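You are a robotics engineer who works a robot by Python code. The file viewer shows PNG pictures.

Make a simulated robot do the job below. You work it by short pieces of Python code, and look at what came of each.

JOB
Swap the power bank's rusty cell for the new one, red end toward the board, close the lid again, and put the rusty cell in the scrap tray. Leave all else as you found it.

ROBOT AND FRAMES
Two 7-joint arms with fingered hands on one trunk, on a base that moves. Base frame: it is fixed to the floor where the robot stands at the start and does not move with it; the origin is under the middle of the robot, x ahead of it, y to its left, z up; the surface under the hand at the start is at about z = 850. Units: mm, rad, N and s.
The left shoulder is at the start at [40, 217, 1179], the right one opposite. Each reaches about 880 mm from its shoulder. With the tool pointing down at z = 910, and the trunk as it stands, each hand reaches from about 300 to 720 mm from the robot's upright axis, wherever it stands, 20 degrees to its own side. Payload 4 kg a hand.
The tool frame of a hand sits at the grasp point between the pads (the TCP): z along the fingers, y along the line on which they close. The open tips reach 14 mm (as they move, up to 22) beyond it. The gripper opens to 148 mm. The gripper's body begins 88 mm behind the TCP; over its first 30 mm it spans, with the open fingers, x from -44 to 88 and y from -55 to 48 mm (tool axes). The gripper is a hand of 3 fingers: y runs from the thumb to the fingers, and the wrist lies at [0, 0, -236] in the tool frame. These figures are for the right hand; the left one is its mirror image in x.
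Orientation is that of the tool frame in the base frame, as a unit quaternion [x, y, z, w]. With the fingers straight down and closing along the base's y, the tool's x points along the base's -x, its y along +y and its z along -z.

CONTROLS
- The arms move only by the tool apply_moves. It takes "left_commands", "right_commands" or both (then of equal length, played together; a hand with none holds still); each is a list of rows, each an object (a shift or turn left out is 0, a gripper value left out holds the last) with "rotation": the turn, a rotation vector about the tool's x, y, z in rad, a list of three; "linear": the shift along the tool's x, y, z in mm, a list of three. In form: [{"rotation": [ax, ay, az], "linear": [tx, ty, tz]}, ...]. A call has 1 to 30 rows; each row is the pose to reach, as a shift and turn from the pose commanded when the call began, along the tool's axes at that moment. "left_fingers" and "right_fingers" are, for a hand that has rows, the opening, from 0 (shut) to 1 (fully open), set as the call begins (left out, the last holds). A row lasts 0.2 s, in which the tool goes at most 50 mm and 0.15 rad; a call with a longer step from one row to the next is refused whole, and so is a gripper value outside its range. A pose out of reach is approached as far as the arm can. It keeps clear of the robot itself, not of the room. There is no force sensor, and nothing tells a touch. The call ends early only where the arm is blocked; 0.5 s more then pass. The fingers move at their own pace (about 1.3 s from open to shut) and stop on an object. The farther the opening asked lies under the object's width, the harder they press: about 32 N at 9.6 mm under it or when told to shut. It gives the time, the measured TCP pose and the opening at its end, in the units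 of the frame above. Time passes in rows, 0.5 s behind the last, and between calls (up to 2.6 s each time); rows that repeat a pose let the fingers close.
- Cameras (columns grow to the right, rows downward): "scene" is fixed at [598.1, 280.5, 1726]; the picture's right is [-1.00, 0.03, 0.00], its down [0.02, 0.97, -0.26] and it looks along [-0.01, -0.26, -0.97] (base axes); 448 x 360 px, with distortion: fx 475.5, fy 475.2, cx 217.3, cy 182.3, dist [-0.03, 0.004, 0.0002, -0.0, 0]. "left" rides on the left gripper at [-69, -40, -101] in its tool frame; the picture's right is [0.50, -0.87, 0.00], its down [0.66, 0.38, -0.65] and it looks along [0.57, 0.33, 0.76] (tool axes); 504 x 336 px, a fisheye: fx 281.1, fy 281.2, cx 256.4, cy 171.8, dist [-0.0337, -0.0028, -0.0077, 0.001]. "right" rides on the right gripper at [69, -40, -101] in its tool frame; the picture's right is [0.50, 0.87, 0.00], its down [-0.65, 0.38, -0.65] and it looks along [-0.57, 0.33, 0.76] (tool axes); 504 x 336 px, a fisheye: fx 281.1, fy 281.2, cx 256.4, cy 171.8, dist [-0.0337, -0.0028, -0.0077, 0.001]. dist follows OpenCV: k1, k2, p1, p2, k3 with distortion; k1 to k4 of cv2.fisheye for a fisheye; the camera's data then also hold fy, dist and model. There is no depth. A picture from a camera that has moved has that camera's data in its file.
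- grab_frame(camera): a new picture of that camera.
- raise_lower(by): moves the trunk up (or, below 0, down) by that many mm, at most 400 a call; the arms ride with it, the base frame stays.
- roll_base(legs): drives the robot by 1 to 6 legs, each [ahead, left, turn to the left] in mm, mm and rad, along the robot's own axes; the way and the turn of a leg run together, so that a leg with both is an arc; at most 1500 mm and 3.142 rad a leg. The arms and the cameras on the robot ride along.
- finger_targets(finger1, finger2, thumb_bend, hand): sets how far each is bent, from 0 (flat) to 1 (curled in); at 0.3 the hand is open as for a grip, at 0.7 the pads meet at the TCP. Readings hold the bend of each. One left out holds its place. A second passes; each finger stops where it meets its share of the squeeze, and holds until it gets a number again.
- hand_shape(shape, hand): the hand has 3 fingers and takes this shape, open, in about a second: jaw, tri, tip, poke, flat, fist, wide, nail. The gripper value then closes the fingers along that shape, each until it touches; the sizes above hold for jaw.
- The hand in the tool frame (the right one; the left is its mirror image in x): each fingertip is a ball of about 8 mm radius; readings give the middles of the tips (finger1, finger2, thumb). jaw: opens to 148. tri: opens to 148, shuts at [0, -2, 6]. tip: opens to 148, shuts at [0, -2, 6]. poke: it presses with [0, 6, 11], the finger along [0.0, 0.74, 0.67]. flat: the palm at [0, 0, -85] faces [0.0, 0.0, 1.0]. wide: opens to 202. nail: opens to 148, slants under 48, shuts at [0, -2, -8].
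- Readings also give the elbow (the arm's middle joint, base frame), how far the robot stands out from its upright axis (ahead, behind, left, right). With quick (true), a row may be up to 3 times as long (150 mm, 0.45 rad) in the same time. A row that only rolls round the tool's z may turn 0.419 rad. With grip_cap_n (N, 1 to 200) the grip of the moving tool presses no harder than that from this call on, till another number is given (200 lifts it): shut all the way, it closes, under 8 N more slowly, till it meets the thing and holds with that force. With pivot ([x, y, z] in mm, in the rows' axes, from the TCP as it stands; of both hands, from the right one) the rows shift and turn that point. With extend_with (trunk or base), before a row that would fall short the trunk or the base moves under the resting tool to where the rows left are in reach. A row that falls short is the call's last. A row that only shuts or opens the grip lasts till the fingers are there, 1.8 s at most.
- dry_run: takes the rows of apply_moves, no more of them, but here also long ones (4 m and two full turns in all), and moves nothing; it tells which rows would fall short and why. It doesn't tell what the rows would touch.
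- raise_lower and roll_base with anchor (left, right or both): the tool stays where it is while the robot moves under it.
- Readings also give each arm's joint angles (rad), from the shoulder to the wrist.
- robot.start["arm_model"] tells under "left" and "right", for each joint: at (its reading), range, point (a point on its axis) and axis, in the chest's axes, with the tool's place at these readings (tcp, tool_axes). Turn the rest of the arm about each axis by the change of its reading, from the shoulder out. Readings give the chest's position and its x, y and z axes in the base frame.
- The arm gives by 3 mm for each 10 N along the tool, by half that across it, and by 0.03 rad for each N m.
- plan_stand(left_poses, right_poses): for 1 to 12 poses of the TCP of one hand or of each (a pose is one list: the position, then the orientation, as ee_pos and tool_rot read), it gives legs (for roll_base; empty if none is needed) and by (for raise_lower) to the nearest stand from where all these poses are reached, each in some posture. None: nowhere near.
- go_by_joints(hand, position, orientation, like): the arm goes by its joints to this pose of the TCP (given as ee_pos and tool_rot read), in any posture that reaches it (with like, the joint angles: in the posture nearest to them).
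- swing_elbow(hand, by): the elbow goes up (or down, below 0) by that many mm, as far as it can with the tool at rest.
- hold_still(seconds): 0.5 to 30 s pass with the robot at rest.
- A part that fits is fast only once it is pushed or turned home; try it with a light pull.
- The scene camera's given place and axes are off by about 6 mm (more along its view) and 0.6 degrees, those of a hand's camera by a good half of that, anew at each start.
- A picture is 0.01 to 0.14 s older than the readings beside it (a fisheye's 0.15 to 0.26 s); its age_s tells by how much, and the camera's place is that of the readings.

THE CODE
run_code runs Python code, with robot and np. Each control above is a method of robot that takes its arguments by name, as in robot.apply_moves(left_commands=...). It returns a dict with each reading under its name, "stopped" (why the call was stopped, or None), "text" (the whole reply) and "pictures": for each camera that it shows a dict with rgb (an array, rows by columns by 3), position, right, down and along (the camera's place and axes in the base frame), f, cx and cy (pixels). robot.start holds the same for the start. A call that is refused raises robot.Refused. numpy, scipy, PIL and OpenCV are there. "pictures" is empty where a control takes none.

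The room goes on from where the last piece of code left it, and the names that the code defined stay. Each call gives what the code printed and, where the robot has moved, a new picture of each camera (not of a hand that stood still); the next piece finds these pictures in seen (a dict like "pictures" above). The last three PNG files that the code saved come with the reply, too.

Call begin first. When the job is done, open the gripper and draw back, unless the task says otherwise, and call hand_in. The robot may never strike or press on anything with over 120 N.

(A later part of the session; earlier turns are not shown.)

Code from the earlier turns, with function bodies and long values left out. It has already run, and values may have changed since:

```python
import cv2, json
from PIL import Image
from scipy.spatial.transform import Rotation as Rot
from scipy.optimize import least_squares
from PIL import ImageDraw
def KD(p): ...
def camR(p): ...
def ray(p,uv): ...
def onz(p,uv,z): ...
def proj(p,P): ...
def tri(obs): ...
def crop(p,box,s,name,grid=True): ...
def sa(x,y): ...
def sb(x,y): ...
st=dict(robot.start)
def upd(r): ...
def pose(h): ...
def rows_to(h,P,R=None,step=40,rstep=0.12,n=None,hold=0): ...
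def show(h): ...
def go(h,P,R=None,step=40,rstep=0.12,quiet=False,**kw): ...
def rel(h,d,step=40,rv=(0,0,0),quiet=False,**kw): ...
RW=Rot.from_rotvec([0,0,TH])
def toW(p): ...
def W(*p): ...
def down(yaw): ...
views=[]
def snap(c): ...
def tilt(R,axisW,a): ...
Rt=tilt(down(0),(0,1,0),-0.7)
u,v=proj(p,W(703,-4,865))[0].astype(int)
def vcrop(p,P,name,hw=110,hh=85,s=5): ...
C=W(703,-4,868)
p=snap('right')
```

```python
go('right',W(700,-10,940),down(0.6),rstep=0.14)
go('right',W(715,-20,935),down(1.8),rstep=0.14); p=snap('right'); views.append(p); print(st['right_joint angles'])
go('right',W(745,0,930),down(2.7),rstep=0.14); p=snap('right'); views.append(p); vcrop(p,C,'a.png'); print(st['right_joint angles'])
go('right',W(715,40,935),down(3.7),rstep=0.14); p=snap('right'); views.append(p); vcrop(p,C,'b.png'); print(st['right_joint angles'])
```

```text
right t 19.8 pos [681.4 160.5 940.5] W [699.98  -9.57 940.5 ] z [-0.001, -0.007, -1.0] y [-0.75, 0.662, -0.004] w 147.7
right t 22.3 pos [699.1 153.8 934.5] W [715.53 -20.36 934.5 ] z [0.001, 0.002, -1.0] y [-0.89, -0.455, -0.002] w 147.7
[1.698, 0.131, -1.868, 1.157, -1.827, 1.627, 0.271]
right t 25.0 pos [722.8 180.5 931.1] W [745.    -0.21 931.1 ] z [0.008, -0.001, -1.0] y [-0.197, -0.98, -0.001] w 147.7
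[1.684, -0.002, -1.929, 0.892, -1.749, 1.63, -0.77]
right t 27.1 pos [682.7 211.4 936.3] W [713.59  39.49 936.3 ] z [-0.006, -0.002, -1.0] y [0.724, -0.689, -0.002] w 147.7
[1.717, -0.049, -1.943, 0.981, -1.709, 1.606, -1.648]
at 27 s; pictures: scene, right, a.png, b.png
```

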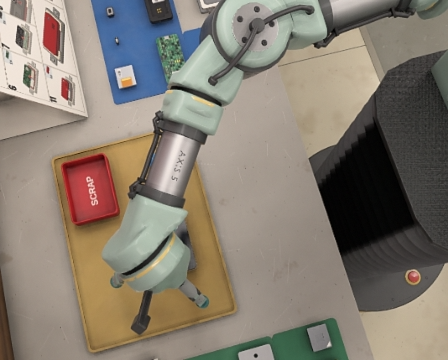

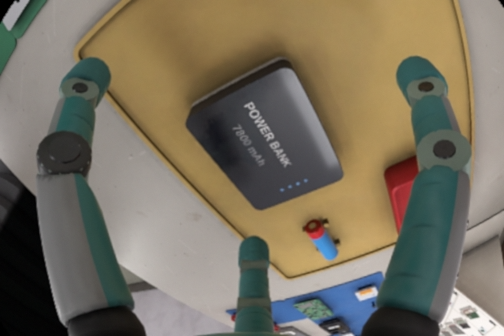

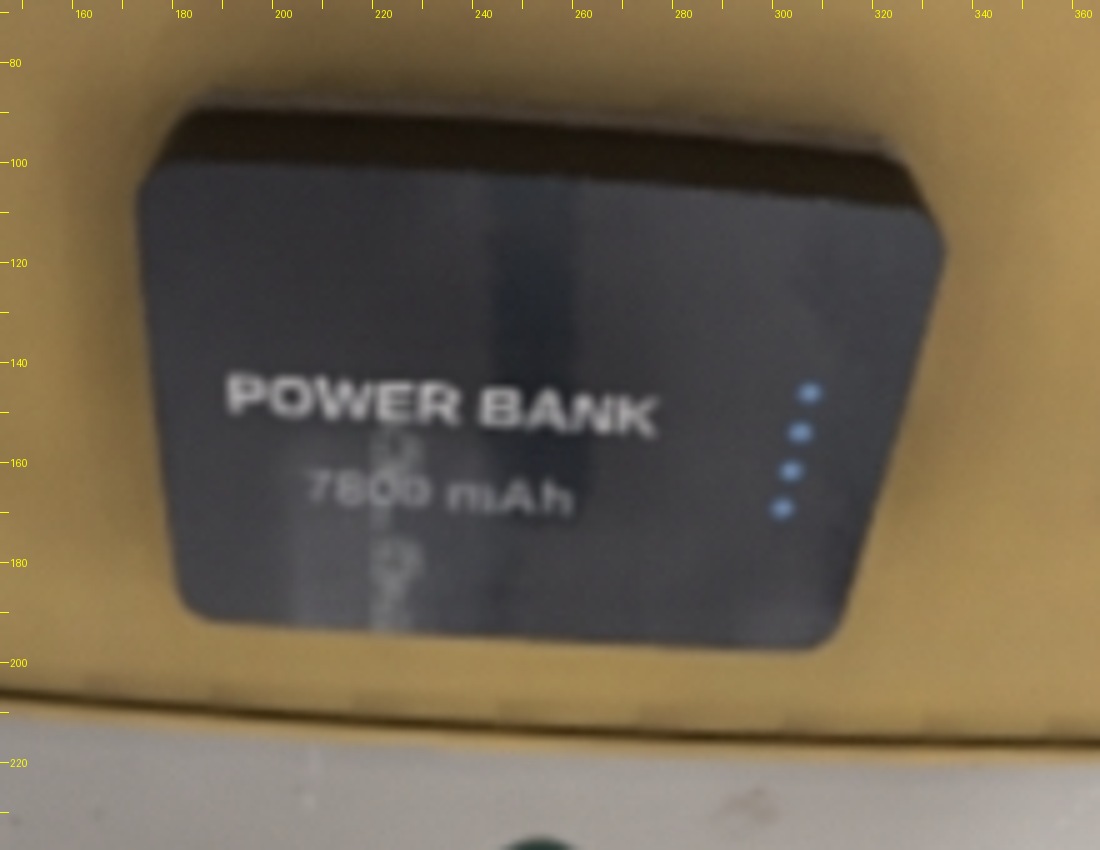

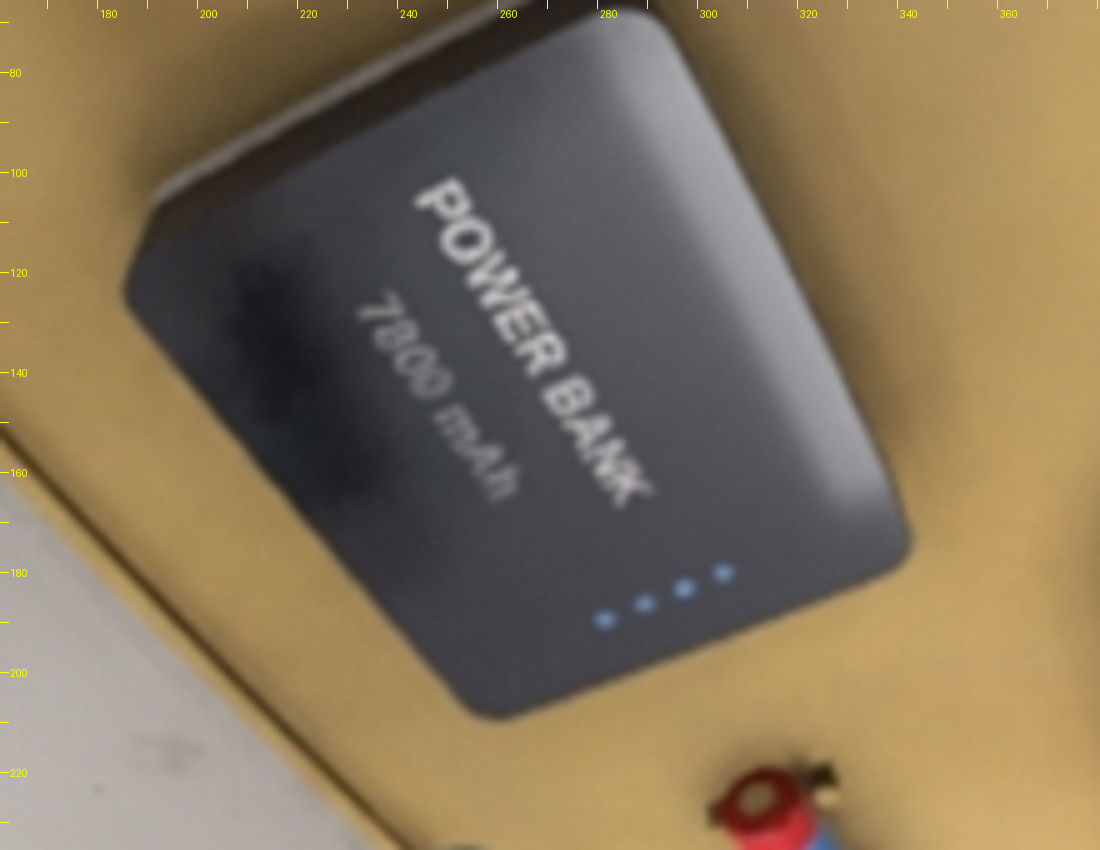

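```python
from scipy import ndimage as ndi
def leds(p,Cw,rad=30):
    im=p['rgb'].astype(float); b=ndi.gaussian_filter(im[...,2]-im[...,0],0.8); b=b-ndi.median_filter(b,11)
    u,v=proj(p,Cw)[0]
    mx=(b==ndi.maximum_filter(b,3))&(b>8)
    ys,xs=np.nonzero(mx); k=np.hypot(xs-u,ys-v)<rad; ys,xs=ys[k],xs[k]
    o=np.argsort(-b[ys,xs])[:4]; out=[]
    l=ndi.gaussian_filter(im[...,2]+im[...,1],0.8)
    for y,x in zip(ys[o],xs[o]):
        w=l[y-2:y+3,x-2:x+3]; j,i=np.unravel_index(np.argmax(w[1:4,1:4]),(3,3)); y2,x2=y-1+j,x-1+i
        dx=0.5*(l[y2,x2-1]-l[y2,x2+1])/(l[y2,x2-1]-2*l[y2,x2]+l[y2,x2+1]); dy=0.5*(l[y2-1,x2]-l[y2+1,x2])/(l[y2-1,x2]-2*l[y2,x2]+l[y2+1,x2])
        out.append((x2+dx,y2+dy))
    if len(out)<4: return None
    out=np.array(out); w=toW(onz(p,out,Cw[2])); return out[np.argsort(w[:,0])]
Lc=onz(views[1],(181.5,166.5),875); print(toW(Lc))
obs=[]
for i,p in enumerate(views):
    l=leds(p,Lc)
    if l is not None:
        w=toW(onz(p,l,875)); print(i,w[:,:2].ravel())
        if i>0: obs.append((p,l))
def corr(p,d):
    q=dict(p); R=camR(p); q['position']=np.array(p['position'])+R@d[:3]
    R2=R@Rot.from_rotvec(np.array(d[3:6])*0.01).as_matrix(); q['right'],q['down'],q['along']=R2.T; return q
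def f(x):
    c=x[6:9]; a=x[9]; s=x[10]
    P=W(c)+np.outer((np.arange(4)-1.5)*s,W(np.cos(a),np.sin(a),0))
    r=[(proj(corr(p,x[:6]),P)-l).ravel() for p,l in obs]
    return np.r_[np.concatenate(r),x[:3]/3*1.5,x[3:6]/0.5*1.5]
sol=least_squares(f,np.r_[np.zeros(6),toW(Lc),0,5.5]); print(sol.x); print(sol.fun[:-6].reshape(-1,4,2).mean(1))
```

```text
[707.16 -43.05 875.  ]
0 [696.8  -43.69 703.8  -43.41 717.23 -43.52 730.81 -47.31]
1 [697.18 -42.59 704.16 -42.62 710.92 -42.77 718.   -42.62]
2 [699.32 -40.96 706.42 -41.04 720.17 -41.3  759.   -76.18]
3 [693.27 -42.8  700.05 -42.86 706.83 -42.85 713.49 -42.89]
4 [698.86 -41.18 705.79 -41.02 712.58 -40.78 719.56 -40.71]
5 [698.44 -42.5  705.29 -42.4  712.23 -42.57 719.05 -42.45]
6 [697.57 -42.65 704.52 -42.82 711.36 -43.03 718.37 -43.19]
7 [696.   -42.75 702.98 -42.91 709.76 -42.86 716.42 -42.83]
8 [698.26 -39.79 705.23 -39.74 712.13 -39.64 718.85 -39.6 ]
9 [697.13 -37.71 704.04 -37.65 710.96 -37.73 717.73 -37.79]
10 [695.71 -37.06 702.75 -36.75 709.57 -36.68 716.29 -36.43]
[  1.88   5.24  -1.42  -1.44   0.19   1.12 706.06 -39.36 886.7   -0.13   6.92]
[[-0.86  0.44]
 [ 4.77  1.31]
 [-3.11  2.34]
 [ 0.61  0.45]
 [-0.29 -0.01]
 [ 0.34 -2.02]
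 [-0.82 -1.75]
 [-0.62 -1.1 ]
 [ 0.57  0.1 ]
 [-0.35  1.37]]
at 27 s; pictures: none, as the robot has not moved
```

```python
obs=[]
for i,p in enumerate(views):
    if i==0: continue
    l=leds(p,W(707,-41,877),rad=(11 if i==2 else 24))
    obs.append((p,l))
sol=least_squares(f,np.r_[np.zeros(6),toW(Lc),0,5.5]); print(sol.x); print(sol.fun[:-6].reshape(-1,4,2).mean(1))
dR=sol.x[:6].copy()
def rect(p,z,box,s=6):
    xs=np.arange(box[0],box[1],1/s); ys=np.arange(box[2],box[3],1/s)
    X,Y=np.meshgrid(xs[::-1],ys[::-1],indexing='ij')   # up = +Wx, left = +Wy
    P=RW.apply(np.c_[X.ravel(),Y.ravel(),np.full(X.size,z)])
    uv=proj(p,P).astype(np.float32)
    return cv2.remap(p['rgb'],uv[:,0].reshape(X.shape),uv[:,1].reshape(X.shape),cv2.INTER_CUBIC)
def rectimg(p,z,box,s=6,gain=1.0):
    a=rect(p,z,box,s)
    if gain!=1: a=(255*(a/255.)**(1/gain)).astype(np.uint8)
    im=Image.fromarray(a); d=ImageDraw.Draw(im)
    for x in range(int(np.ceil(box[0]/10))*10,int(box[1]),10):
        Y=(box[1]-x)*s-1; d.line([0,Y,10,Y],fill=(255,255,0)); d.line([im.width-10,Y,im.width,Y],fill=(255,255,0)); d.text((12,Y-5),str(x),fill=(255,255,0))
    for y in range(int(np.ceil(box[2]/10))*10,int(box[3]),10):
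        X=(box[3]-y)*s-1; d.line([X,0,X,10],fill=(255,255,0)); d.line([X,im.height-10,X,im.height],fill=(255,255,0)); d.text((X-8,12),str(y),fill=(255,255,0))
    return im
def tile(ims,nc,name):
    w=max(i.width for i in ims); h=max(i.height for i in ims); nr=(len(ims)+nc-1)//nc
    T=Image.new('RGB',(w*nc,h*nr))
    for k,i in enumerate(ims): T.paste(i,((k%nc)*w,(k//nc)*h))
    T.save(name)
tile([rectimg(corr(views[i],dR),sol.x[8],(650,760,-75,65),4) for i in (1,2,4,5,7,8,9,10,3)],3,'a.png')
```

```text
[  2.05   2.09  -0.22  -0.53   0.04  -0.58 706.98 -39.76 878.67   0.     6.8 ]
[[ 0.15 -0.55]
 [-1.86 -1.09]
 [-1.32  3.28]
 [ 0.2  -0.41]
 [ 0.41  1.24]
 [ 1.5  -1.15]
 [ 0.89 -1.5 ]
 [-0.59 -0.49]
 [ 0.42 -0.24]
 [ 0.11  1.37]]
at 27 s; pictures: a.png
```

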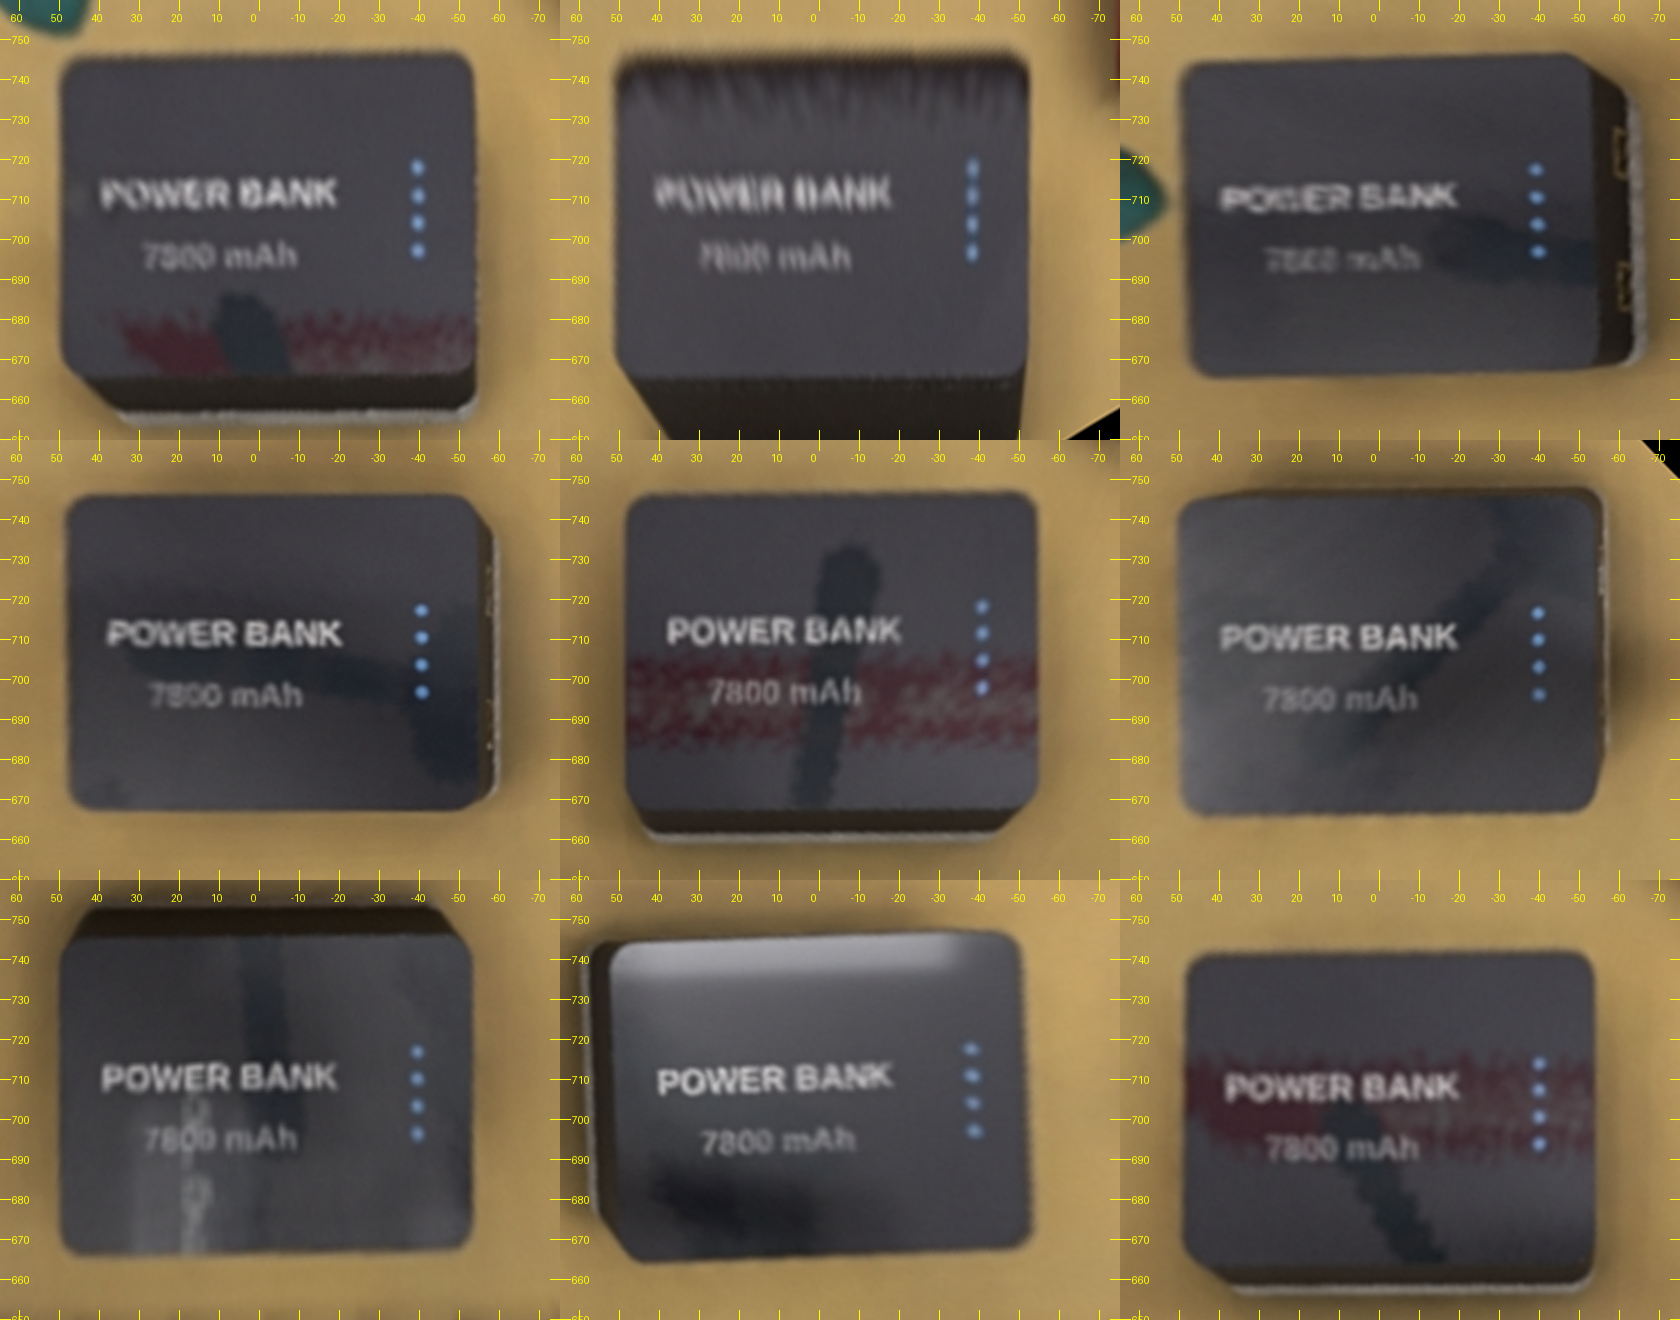

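```python
def settle(t=0.6): return upd(robot.hold_still(seconds=t))
def go(h,P,R=None,step=40,rstep=0.12,quiet=False,wait=0.6,**kw):
    rows=rows_to(h,P,R,step,rstep)
    assert len(rows)<=30,len(rows)
    r=upd(robot.apply_moves(**{h+'_commands':rows},**kw))
    if wait: settle(wait)
    if not quiet: show(h)
    return r
settle()
v2=[snap('right')]
for P,yaw in [((745,0,930),2.7),((715,-20,935),1.8),((690,-70,925),0.9),((700,-20,915),0.5),((640,-20,930),0.0),((680,0,930),-0.6),((690,-60,990),0.0)]:
    go('right',W(P),down(yaw),rstep=0.14); v2.append(snap('right'))
go('right',W(655,0,945),tilt(down(0),(0,1,0),-0.5)); v2.append(snap('right'))
obs=[(p,leds(p,W(707,-40,878),rad=22 if i<len(v2)-1 else 16)) for i,p in enumerate(v2)]
sol=least_squares(f,np.r_[np.zeros(6),toW(Lc),0,5.5]); print(sol.x); print(sol.fun[:-6].reshape(-1,4,2).mean(1))
dR=sol.x[:6].copy()
tile([rectimg(corr(p,dR),sol.x[8],(650,760,-75,65),4) for p in v2],3,'a.png')
```

```text
right t 30.4 pos [724.2 180.8 927.8] W [746.43  -0.26 927.8 ] z [-0.002, 0.0, -1.0] y [-0.197, -0.98, 0.0] w 147.7
right t 33.0 pos [697.9 153.1 935.9] W [714.19 -20.75 935.9 ] z [0.007, 0.003, -1.0] y [-0.89, -0.455, -0.007] w 147.7
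right t 35.6 pos [684.5 100.2 923. ] W [688.36 -68.82 923.  ] z [-0.002, -0.001, -1.0] y [-0.91, 0.415, 0.001] w 147.7
right t 37.3 pos [685.2 151.6 914.6] W [701.51 -19.13 914.6 ] z [-0.005, 0.002, -1.0] y [-0.68, 0.734, 0.005] w 147.7
right t 39.3 pos [625.9 135.1 929.7] W [639.98 -20.75 929.7 ] z [0.006, -0.003, -1.0] y [-0.244, 0.97, -0.005] w 147.7
right t 41.4 pos [659.3 165.3 932.5] W [679.71   0.45 932.5 ] z [-0.006, -0.001, -1.0] y [0.348, 0.937, -0.003] w 147.7
right t 43.7 pos [685.  106.7 987.7] W [690.42 -62.64 987.7 ] z [0.003, 0.004, -1.0] y [-0.242, 0.97, 0.003] w 147.7
right t 45.9 pos [633.5 162.  945.4] W [653.88   3.5  945.4 ] z [0.466, 0.117, -0.877] y [-0.24, 0.971, 0.002] w 147.7
[  1.78  -0.05   1.84  -0.28   0.3   -0.22 706.67 -39.58 874.78  -0.     6.8 ]
[[ 0.93  0.35]
 [-0.52 -1.36]
 [ 0.36  0.3 ]
 [ 0.79  1.44]
 [-0.55 -0.53]
 [ 0.83 -0.48]
 [-1.71 -0.64]
 [-0.57  0.59]
 [ 0.67  0.53]]
at 46 s; pictures: scene, right, a.png
```

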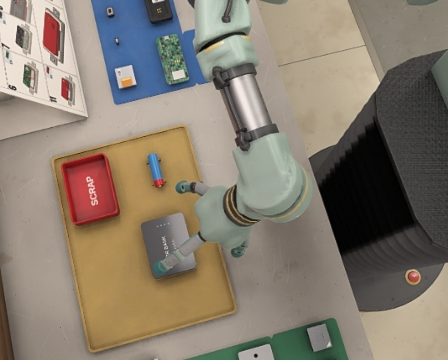

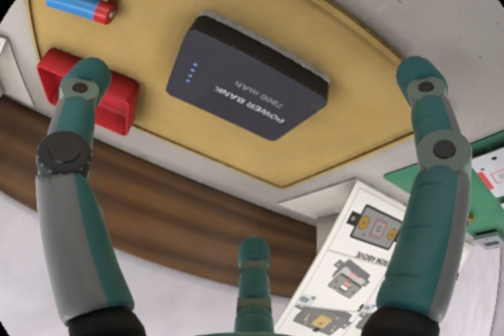

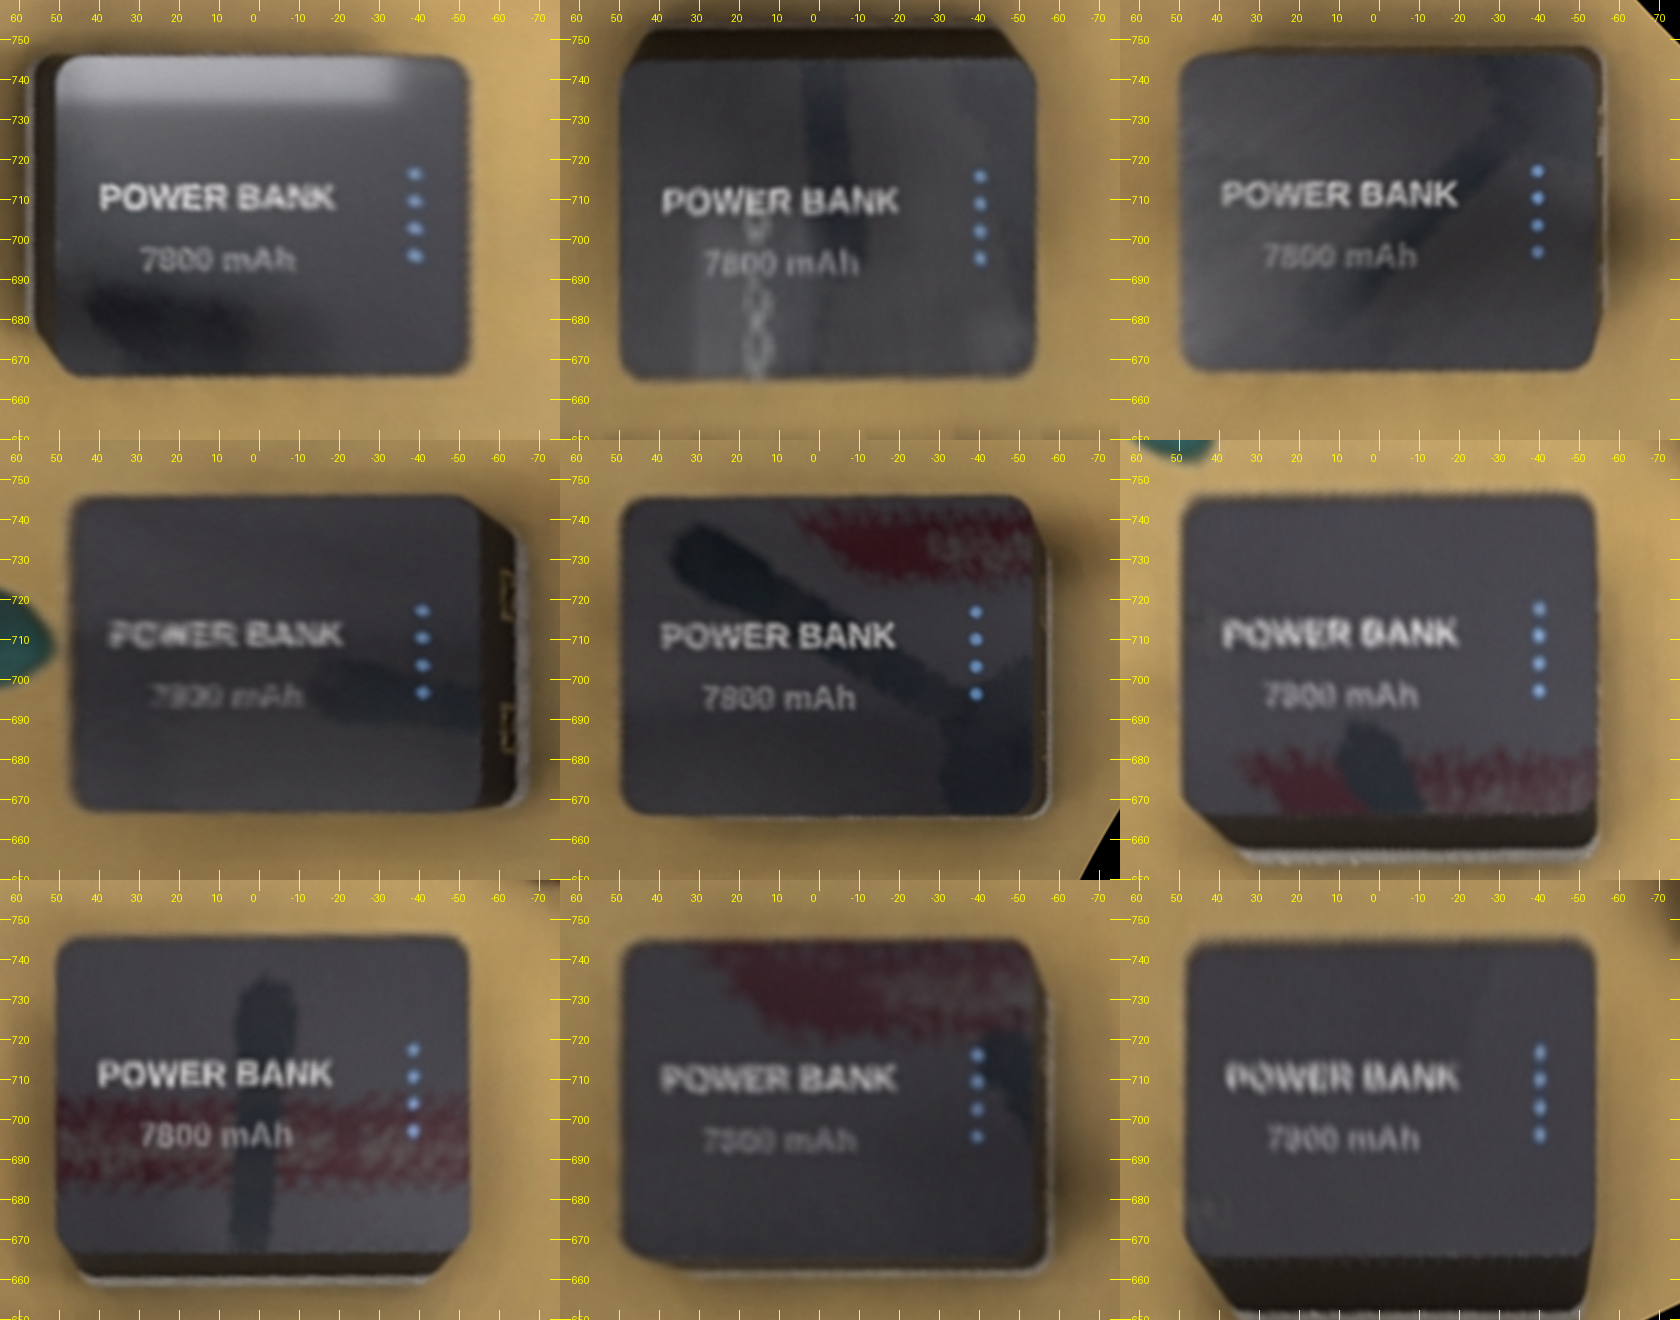

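```python
def toolcam(h,d):
    # camera in tool frame
    p=dict(v2[0] if h=='right' else robot.start['pictures']['left'])
    return p
p=corr(v2[-1],dR); P,R=pose('right')
def circ(p,Cc,r,n=40):
    d=np.array(Cc)-p['position']; D=np.linalg.norm(d); d/=D; a=np.cross(d,[0.3,0.2,1]); a/=np.linalg.norm(a); b=np.cross(d,a)
    t=np.linspace(0,2*np.pi,n); rr=r*np.sqrt(1-(r/D)**2)
    return proj(p,Cc-d*r*r/D+rr*(np.outer(np.cos(t),a)+np.outer(np.sin(t),b)))
def overlay(p,box,s,curves,gain=1.0):
    q=dict(p)
    if gain!=1: q['rgb']=(255*(p['rgb']/255.)**(1/gain)).astype(np.uint8)
    im=crop(q,box,s,'/tmp/_t.png'); d=ImageDraw.Draw(im)
    for c,col in curves:
        d.line([tuple((np.array(x)-box[:2]+.5)*s) for x in c],fill=col)
    return im
ims=[]
for t in st['right_fingertips']:
    Cc=P+R.apply(t); u,v=proj(p,Cc)[0].astype(int)
    ims.append(overlay(p,(u-35,v-35,u+35,v+35),7,[(circ(p,Cc,8),(255,0,0)),(circ(v2[-1],Cc,8),(255,255,0))]))
tile(ims,3,'a.png')
def rrect(cx,cy,hx,hy,r,z,yaw=0):
    pts=[]
    for k,(sx,sy) in enumerate([(1,1),(-1,1),(-1,-1),(1,-1)]):
        for a in np.linspace(k*np.pi/2,(k+1)*np.pi/2,6): pts.append((sx*(hx-r)+r*np.cos(a),sy*(hy-r)+r*np.sin(a)))
    pts.append(pts[0]); pts=np.array(pts); out=[]
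    for a,b in zip(pts[:-1],pts[1:]):
        n=max(1,int(np.linalg.norm(b-a)/4)); out+=[a+(b-a)*i/n for i in range(n)]
    out.append(pts[0]); out=np.array(out); c,s=np.cos(yaw),np.sin(yaw)
    return RW.apply(np.c_[cx+c*out[:,0]-s*out[:,1],cy+s*out[:,0]+c*out[:,1],np.full(len(out),z)])
u,v=proj(p,W(706,-2,868))[0].astype(int)
overlay(p,(u-100,v-70,u+100,v+70),7,[(proj(p,rrect(706,-2.5,39.8,51.7,6,z)),c) for z,c in[(875,(255,0,0)),(860,(0,255,0)),(853,(0,255,255))]],1.5).save('b.png')
```

```text
at 46 s; pictures: a.png, _t.png, b.png
```

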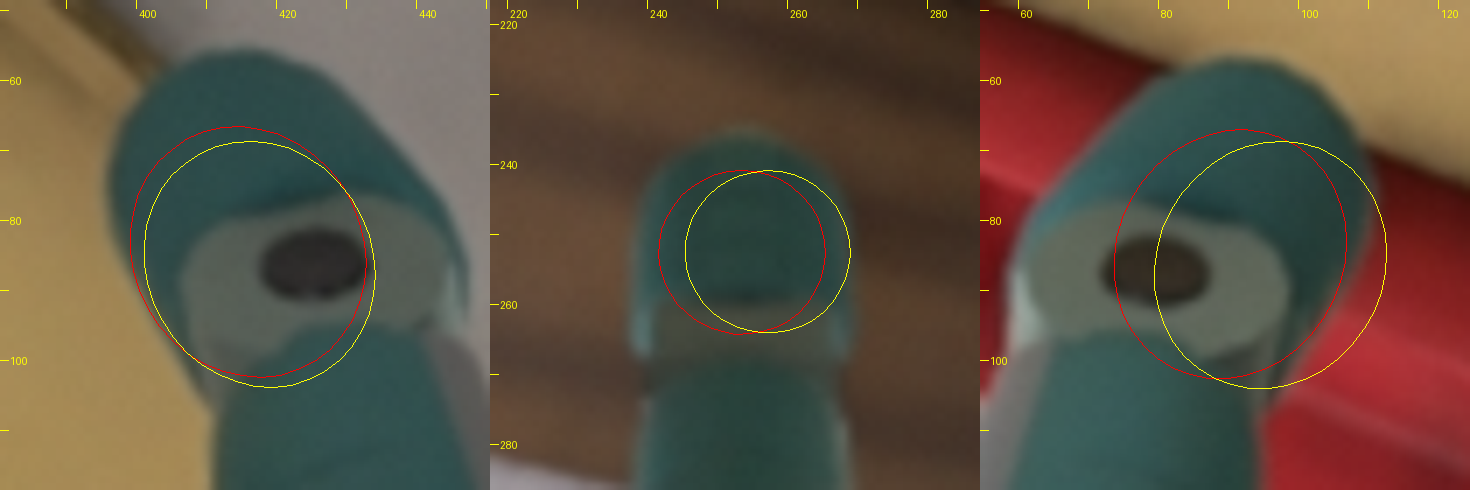

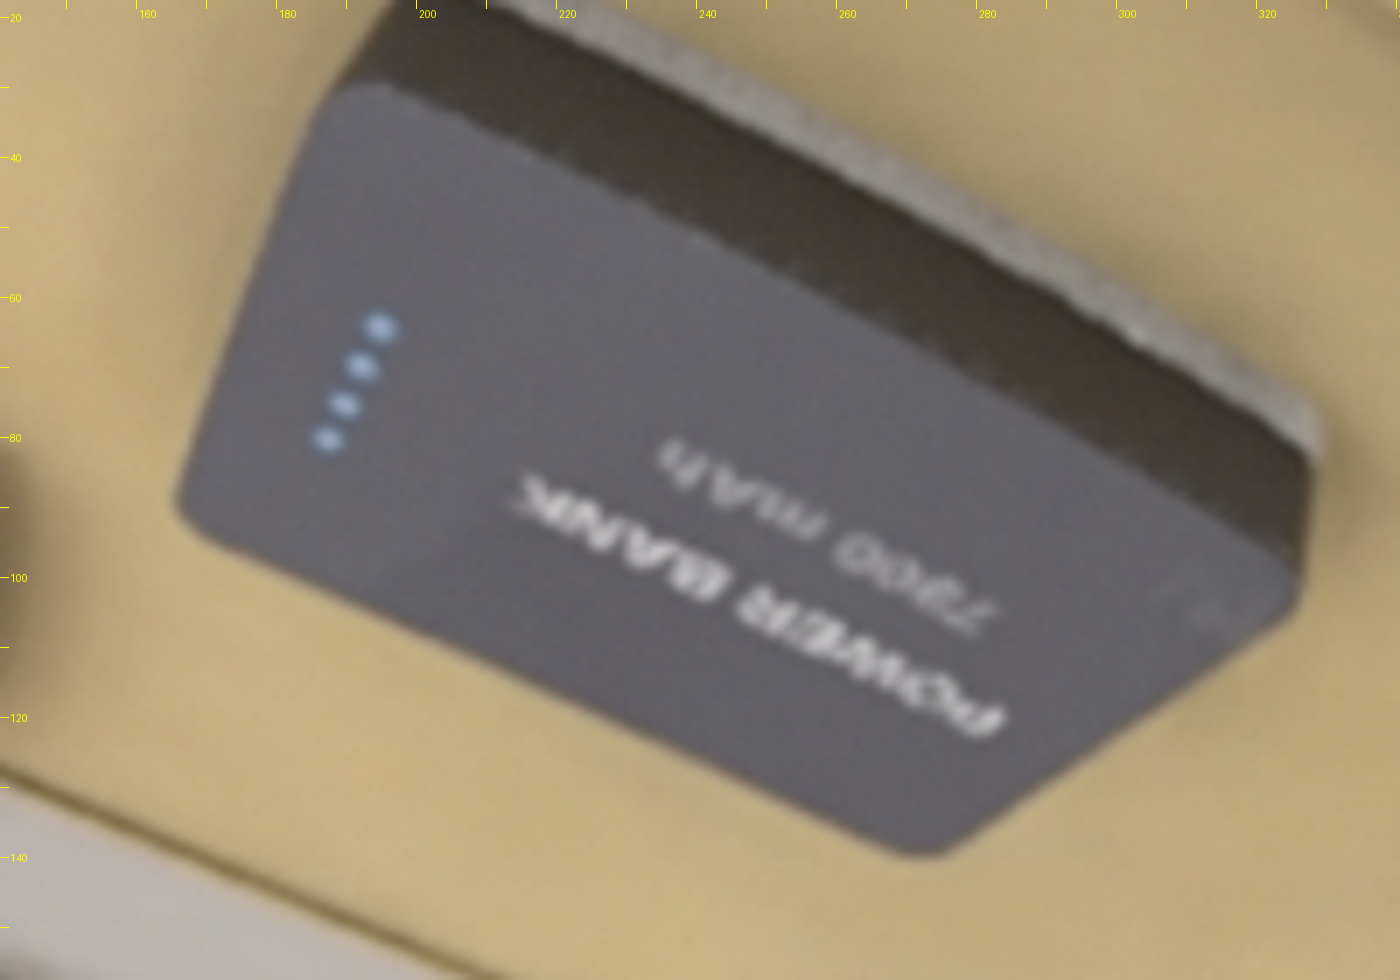

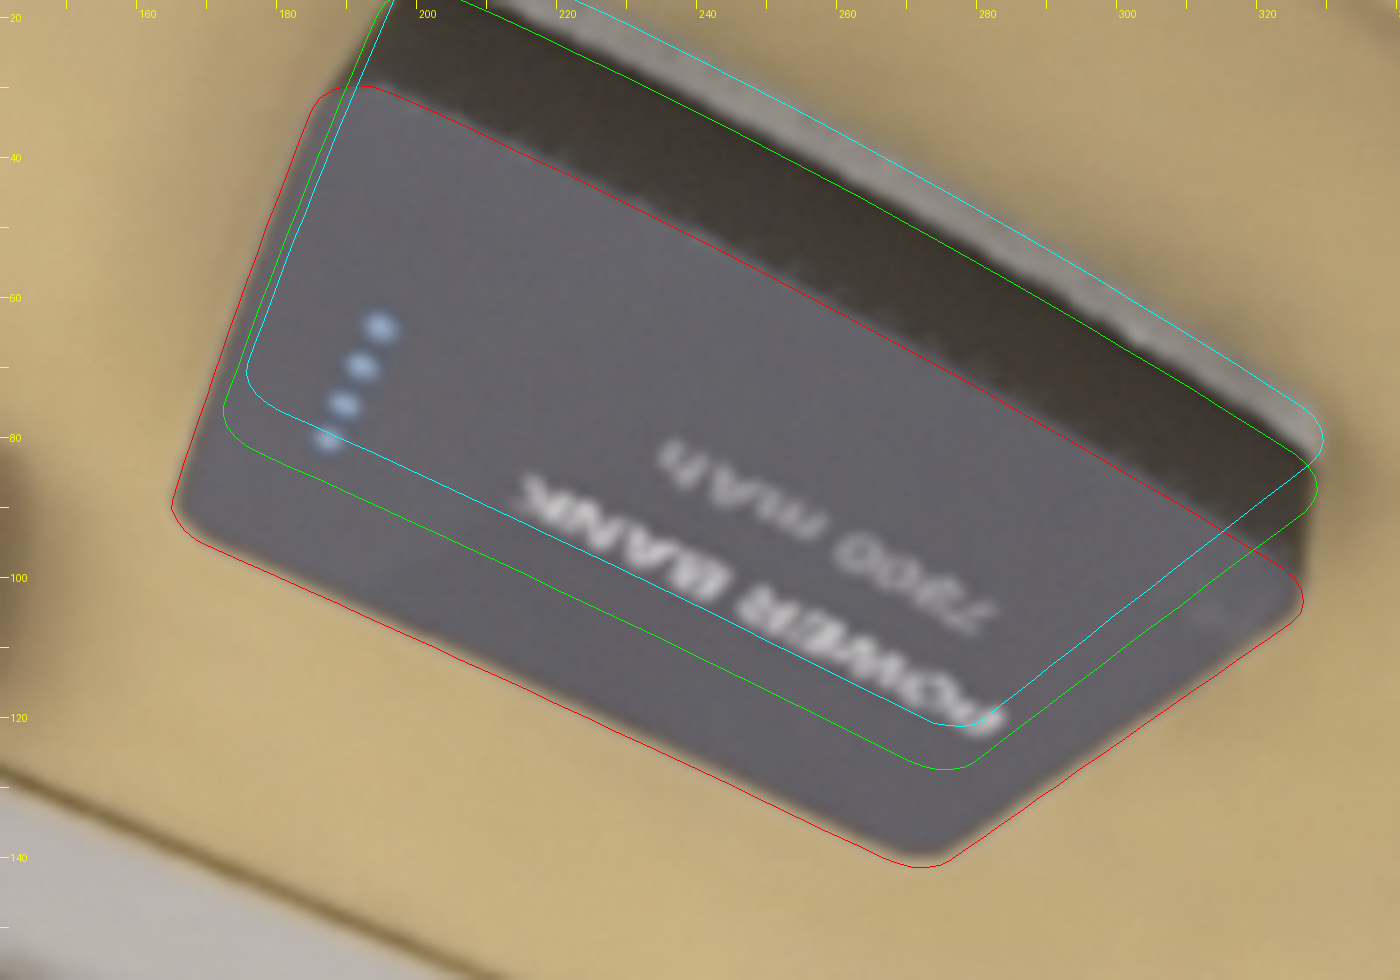

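```python
def overlay(p,box,s,curves,gain=1.0):
    q=dict(p)
    if gain!=1: q['rgb']=(255*(p['rgb']/255.)**(1/gain)).astype(np.uint8)
    im=crop(q,box,s,'/tmp/_t.bmp'); d=ImageDraw.Draw(im)
    for c,col in curves:
        d.line([tuple((np.array(x)-box[:2]+.5)*s) for x in c],fill=col)
    return im
go('right',W(560,-260,1020),down(0))
go('left',W(640,40,1000),down(0)); print(st['left_joint angles'])
v3=[snap('left')]
for yaw in (1.57,-1.57,-3.0):
    r=robot.dry_run(left_commands=rows_to('left',W(706,0,930),down(yaw)))
    print(yaw,r['text'])
```

```text
right t 49.4 pos [ 606.7 -114.8 1020. ] W [ 560.74 -258.53 1020.  ] z [0.002, 0.0, -1.0] y [-0.246, 0.969, -0.0] w 147.7
left t 52.9 pos [611.1 191.4 997.1] W [639.28  37.46 997.1 ] z [-0.002, -0.0, -1.0] y [-0.244, 0.97, 0.0] w 147.8
[1.597, 0.295, -1.447, 1.58, -2.264, 2.1, -1.002]
1.57 every row is in reach
left fingertips at the last pose, as now bent (base frame): [[627.0, 232.0, 926.0], [661.0, 94.0, 926.0], [764.0, 192.0, 926.0]]
-1.57 every row is in reach
left fingertips at the last pose, as now bent (base frame): [[741.0, 114.0, 926.0], [707.0, 251.0, 926.0], [604.0, 153.0, 926.0]]
-3.0 left hand would fall short: row 19, 20, 21, 22, 23, 24, 25, 26 (row 19: joint 7 at its end (1 is at the shoulder); short by 4.0 mm and 0.122 rad; another posture of the arm reaches the last pose; with extend_with the robot looks for a place from which the rows are in reach)
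left fingertips at the last pose, as now bent (base frame): [[634.0, 108.0, 926.0], [765.0, 161.0, 926.0], [653.0, 249.0, 926.0]]
at 53 s; pictures: scene, right, left
```

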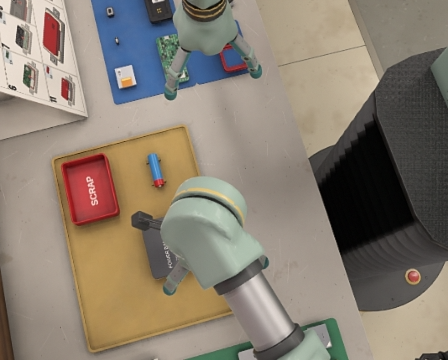

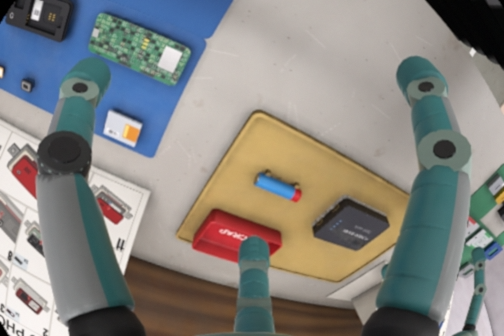

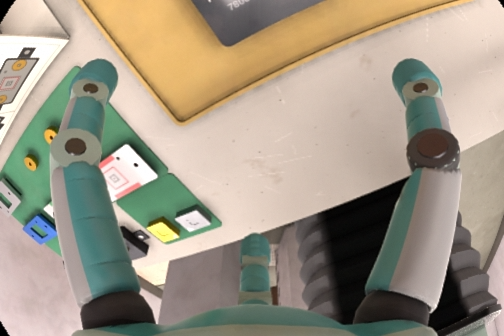

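```python
def grip(h,val,n=1,wait=0.6,**kw):
    r=upd(robot.apply_moves(**{h+'_commands':[{'linear':[0,0,0],'rotation':[0,0,0]}]*n,h+'_fingers':val},**kw))
    if wait: settle(wait)
    return r
def tips(h): print(h,st[h+'_shape'],'w',st[h+'_grip_width'],'bend',st[h+'_bend'],'tips',st[h+'_fingertips'])
v3=[]
for P,yaw in [((715,-20,960),0),((706,-10,925),-0.8),((706,0,930),-1.9),((740,-20,930),-0.3),((706,10,925),0.8),((690,10,930),1.9)]:
    go('left',W(P),down(yaw),rstep=0.14); v3.append(snap('left'))
go('left',W(670,10,945),tilt(down(1.9),(0,1,0),-0.4)); v3.append(snap('left'))
go('left',W(690,0,980),down(1.57)); v3.append(snap('left'))
obs=[(p,leds(p,W(707,-40,875),rad=24)) for i,p in enumerate(v3)]
print([l is None for p,l in obs]); obs=[o for o in obs if o[1] is not None]
sol=least_squares(f,np.r_[np.zeros(6),toW(Lc),0,5.5]); print(sol.x); print(sol.fun[:-6].reshape(-1,4,2).mean(1))
dL=sol.x[:6].copy()
tile([rectimg(corr(p,dL),sol.x[8],(650,760,-75,65),4) for p in v3],3,'a.png')
for g in (0.85,0.7,0.55,0.4,0.25,0.12,0): grip('left',g); tips('left')
grip('left',1)
```

```text
left t 54.8 pos [695.8 155.9 963.1] W [712.84 -17.53 963.1 ] z [-0.002, -0.0, -1.0] y [-0.244, 0.97, 0.0] w 147.8
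left t 57.1 pos [690.  159.8 921.8] W [708.16 -12.34 921.8 ] z [-0.001, 0.004, -1.0] y [0.531, 0.848, 0.003] w 147.8
left t 60.6 pos [684.4 171.9 931.8] W [705.66   0.76 931.8 ] z [0.001, 0.001, -1.0] y [0.997, -0.082, 0.001] w 147.8
left t 64.0 pos [725.1 160.6 931.2] W [742.4  -20.07 931.2 ] z [0.004, -0.002, -1.0] y [0.06, 0.998, -0.002] w 147.8
left t 66.8 pos [680.3 182.5 924.4] W [704.25  12.04 924.4 ] z [0.001, 0.003, -1.0] y [-0.866, 0.5, 0.001] w 147.8
left t 69.5 pos [666.6 175.4 928.1] W [689.24   8.47 928.1 ] z [0.0, 0.0, -1.0] y [-0.839, -0.544, 0.0] w 147.8
left t 71.6 pos [646.8 172.  948.1] W [669.2    9.98 948.1 ] z [0.378, 0.089, -0.921] y [-0.766, -0.529, -0.366] w 147.8
left t 73.9 pos [670.1 166.9 978.3] W [690.57  -0.62 978.3 ] z [-0.003, 0.002, -1.0] y [-0.971, -0.239, 0.002] w 147.8
[False, False, False, False, False, False, False, False]
[  1.07   1.88  -2.06   0.21   0.08  -0.31 706.84 -37.79 877.07   0.     6.71]
[[ 0.71  0.56]
 [ 0.89 -0.53]
 [-1.29  0.66]
 [-0.06  0.09]
 [-0.93  0.72]
 [ 1.6  -0.72]
 [-0.41 -0.23]
 [-0.48 -0.66]]
left jaw w 123.9 bend [0.36, 0.36, 0.37] tips [[-60.9, 34.6, 6.2], [61.2, 33.9, 5.3], [-0.1, -71.3, 6.0]]
left jaw w 102.3 bend [0.42, 0.42, 0.43] tips [[-52.1, 30.1, 6.3], [52.5, 29.5, 6.2], [-0.1, -60.4, 5.1]]
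left jaw w 81.0 bend [0.48, 0.48, 0.48] tips [[-42.0, 24.3, 6.3], [42.3, 23.6, 5.7], [-0.1, -49.5, 6.3]]
left jaw w 59.0 bend [0.54, 0.54, 0.54] tips [[-33.7, 19.3, 5.8], [33.0, 19.5, 6.4], [0.4, -37.0, 6.0]]
left jaw w 35.4 bend [0.6, 0.6, 0.6] tips [[-23.2, 13.6, 5.4], [23.1, 13.6, 6.3], [0.4, -26.4, 6.0]]
left jaw w 18.1 bend [0.65, 0.65, 0.65] tips [[-14.6, 7.7, 5.6], [15.1, 7.8, 6.1], [-0.1, -17.1, 6.8]]
left jaw w 0.2 bend [0.71, 0.71, 0.7] tips [[-4.7, 3.3, 4.9], [4.8, 3.8, 4.7], [0.2, -3.4, 5.5]]
at 89 s; pictures: scene, left, a.png
```

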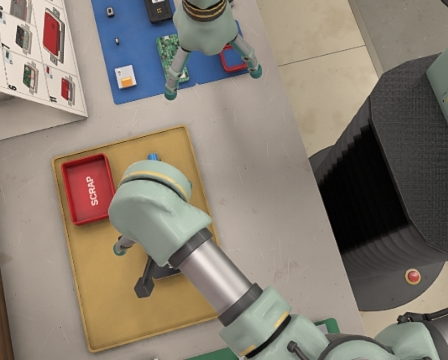

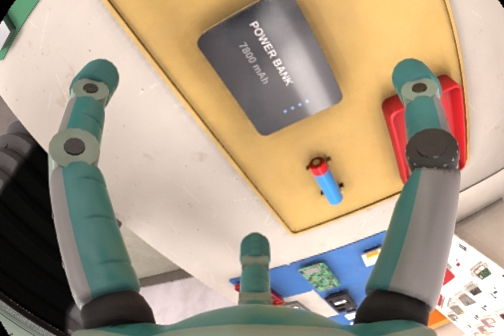

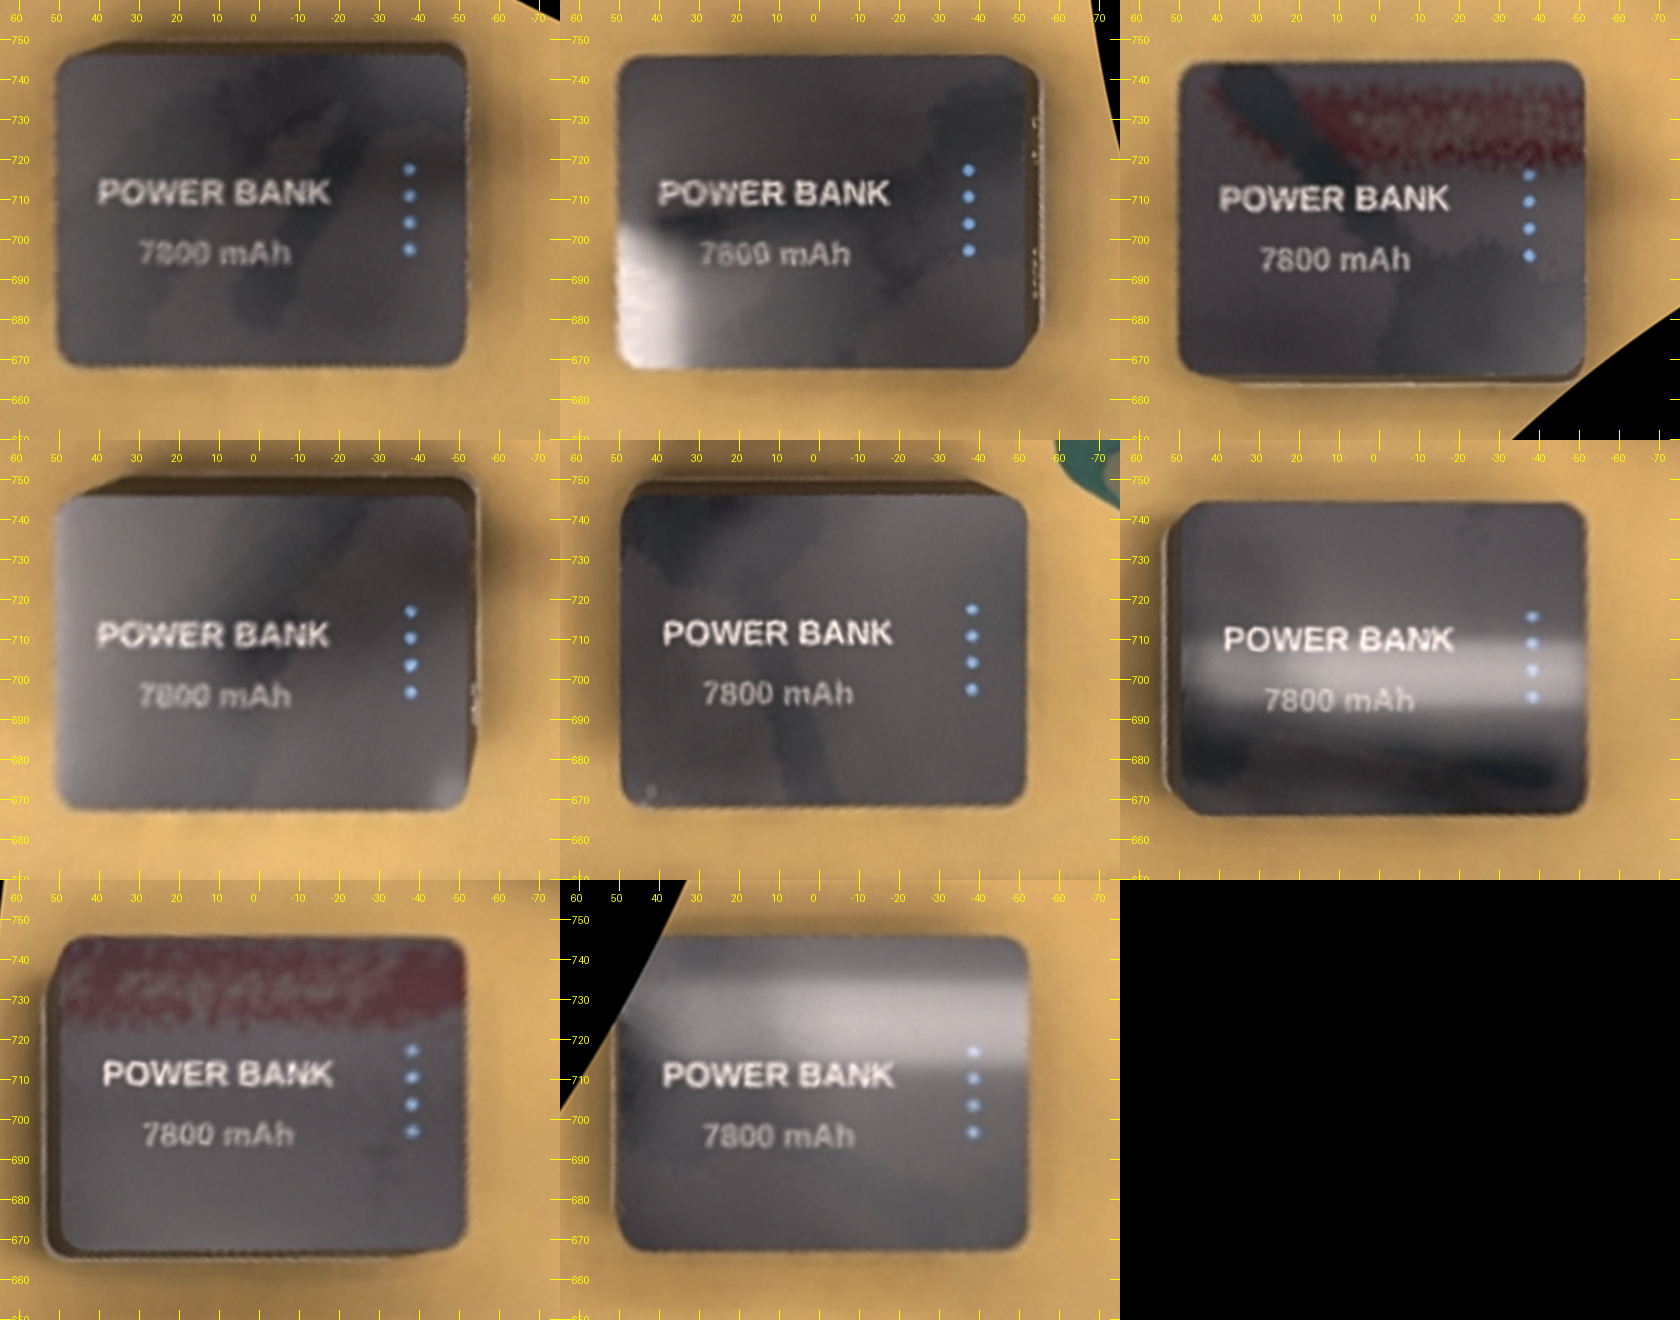

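```python
def goto(h,P,R,tol=0.8,n=2,**kw):
    go(h,P,R,quiet=True,**kw)
    for i in range(n):
        p0,R0_=pose(h)
        if np.linalg.norm(p0-P)<tol and (R0_.inv()*R).magnitude()<0.006: break
        go(h,P,R,quiet=True)
    show(h)
def cam(h):
    return corr(snap(h),dR if h=='right' else dL)
go('left',W(706.5,-6,930),down(0),left_fingers=0.82)
go('right',W(600,-170,935),tilt(down(0.35),(-0.7,0.7,0),-0.35))
goto('left',W(706.5,-6,895),down(0))
tips('left')
p=cam('left'); rectimg(p,877,(630,790,-90,80),5).save('a.png')
```

```text
left t 92.9 pos [686.3 165.8 930.4] W [706.02  -5.62 930.4 ] z [-0.004, 0.001, -1.0] y [-0.25, 0.968, 0.002] w 120.3
right t 96.0 pos [624.3 -20.2 933.9] W [ 600.76 -171.02  933.9 ] z [0.173, 0.29, -0.941] y [-0.574, 0.807, 0.143] w 147.7
left t 99.7 pos [685.8 166.6 894.1] W [705.73  -4.72 894.1 ] z [-0.006, 0.003, -1.0] y [-0.242, 0.97, 0.005] w 120.3
left jaw w 120.3 bend [0.37, 0.37, 0.38] tips [[-59.4, 34.2, 5.8], [59.6, 33.9, 5.6], [0.0, -68.4, 5.2]]
at 100 s; pictures: scene, right, left, a.png
```

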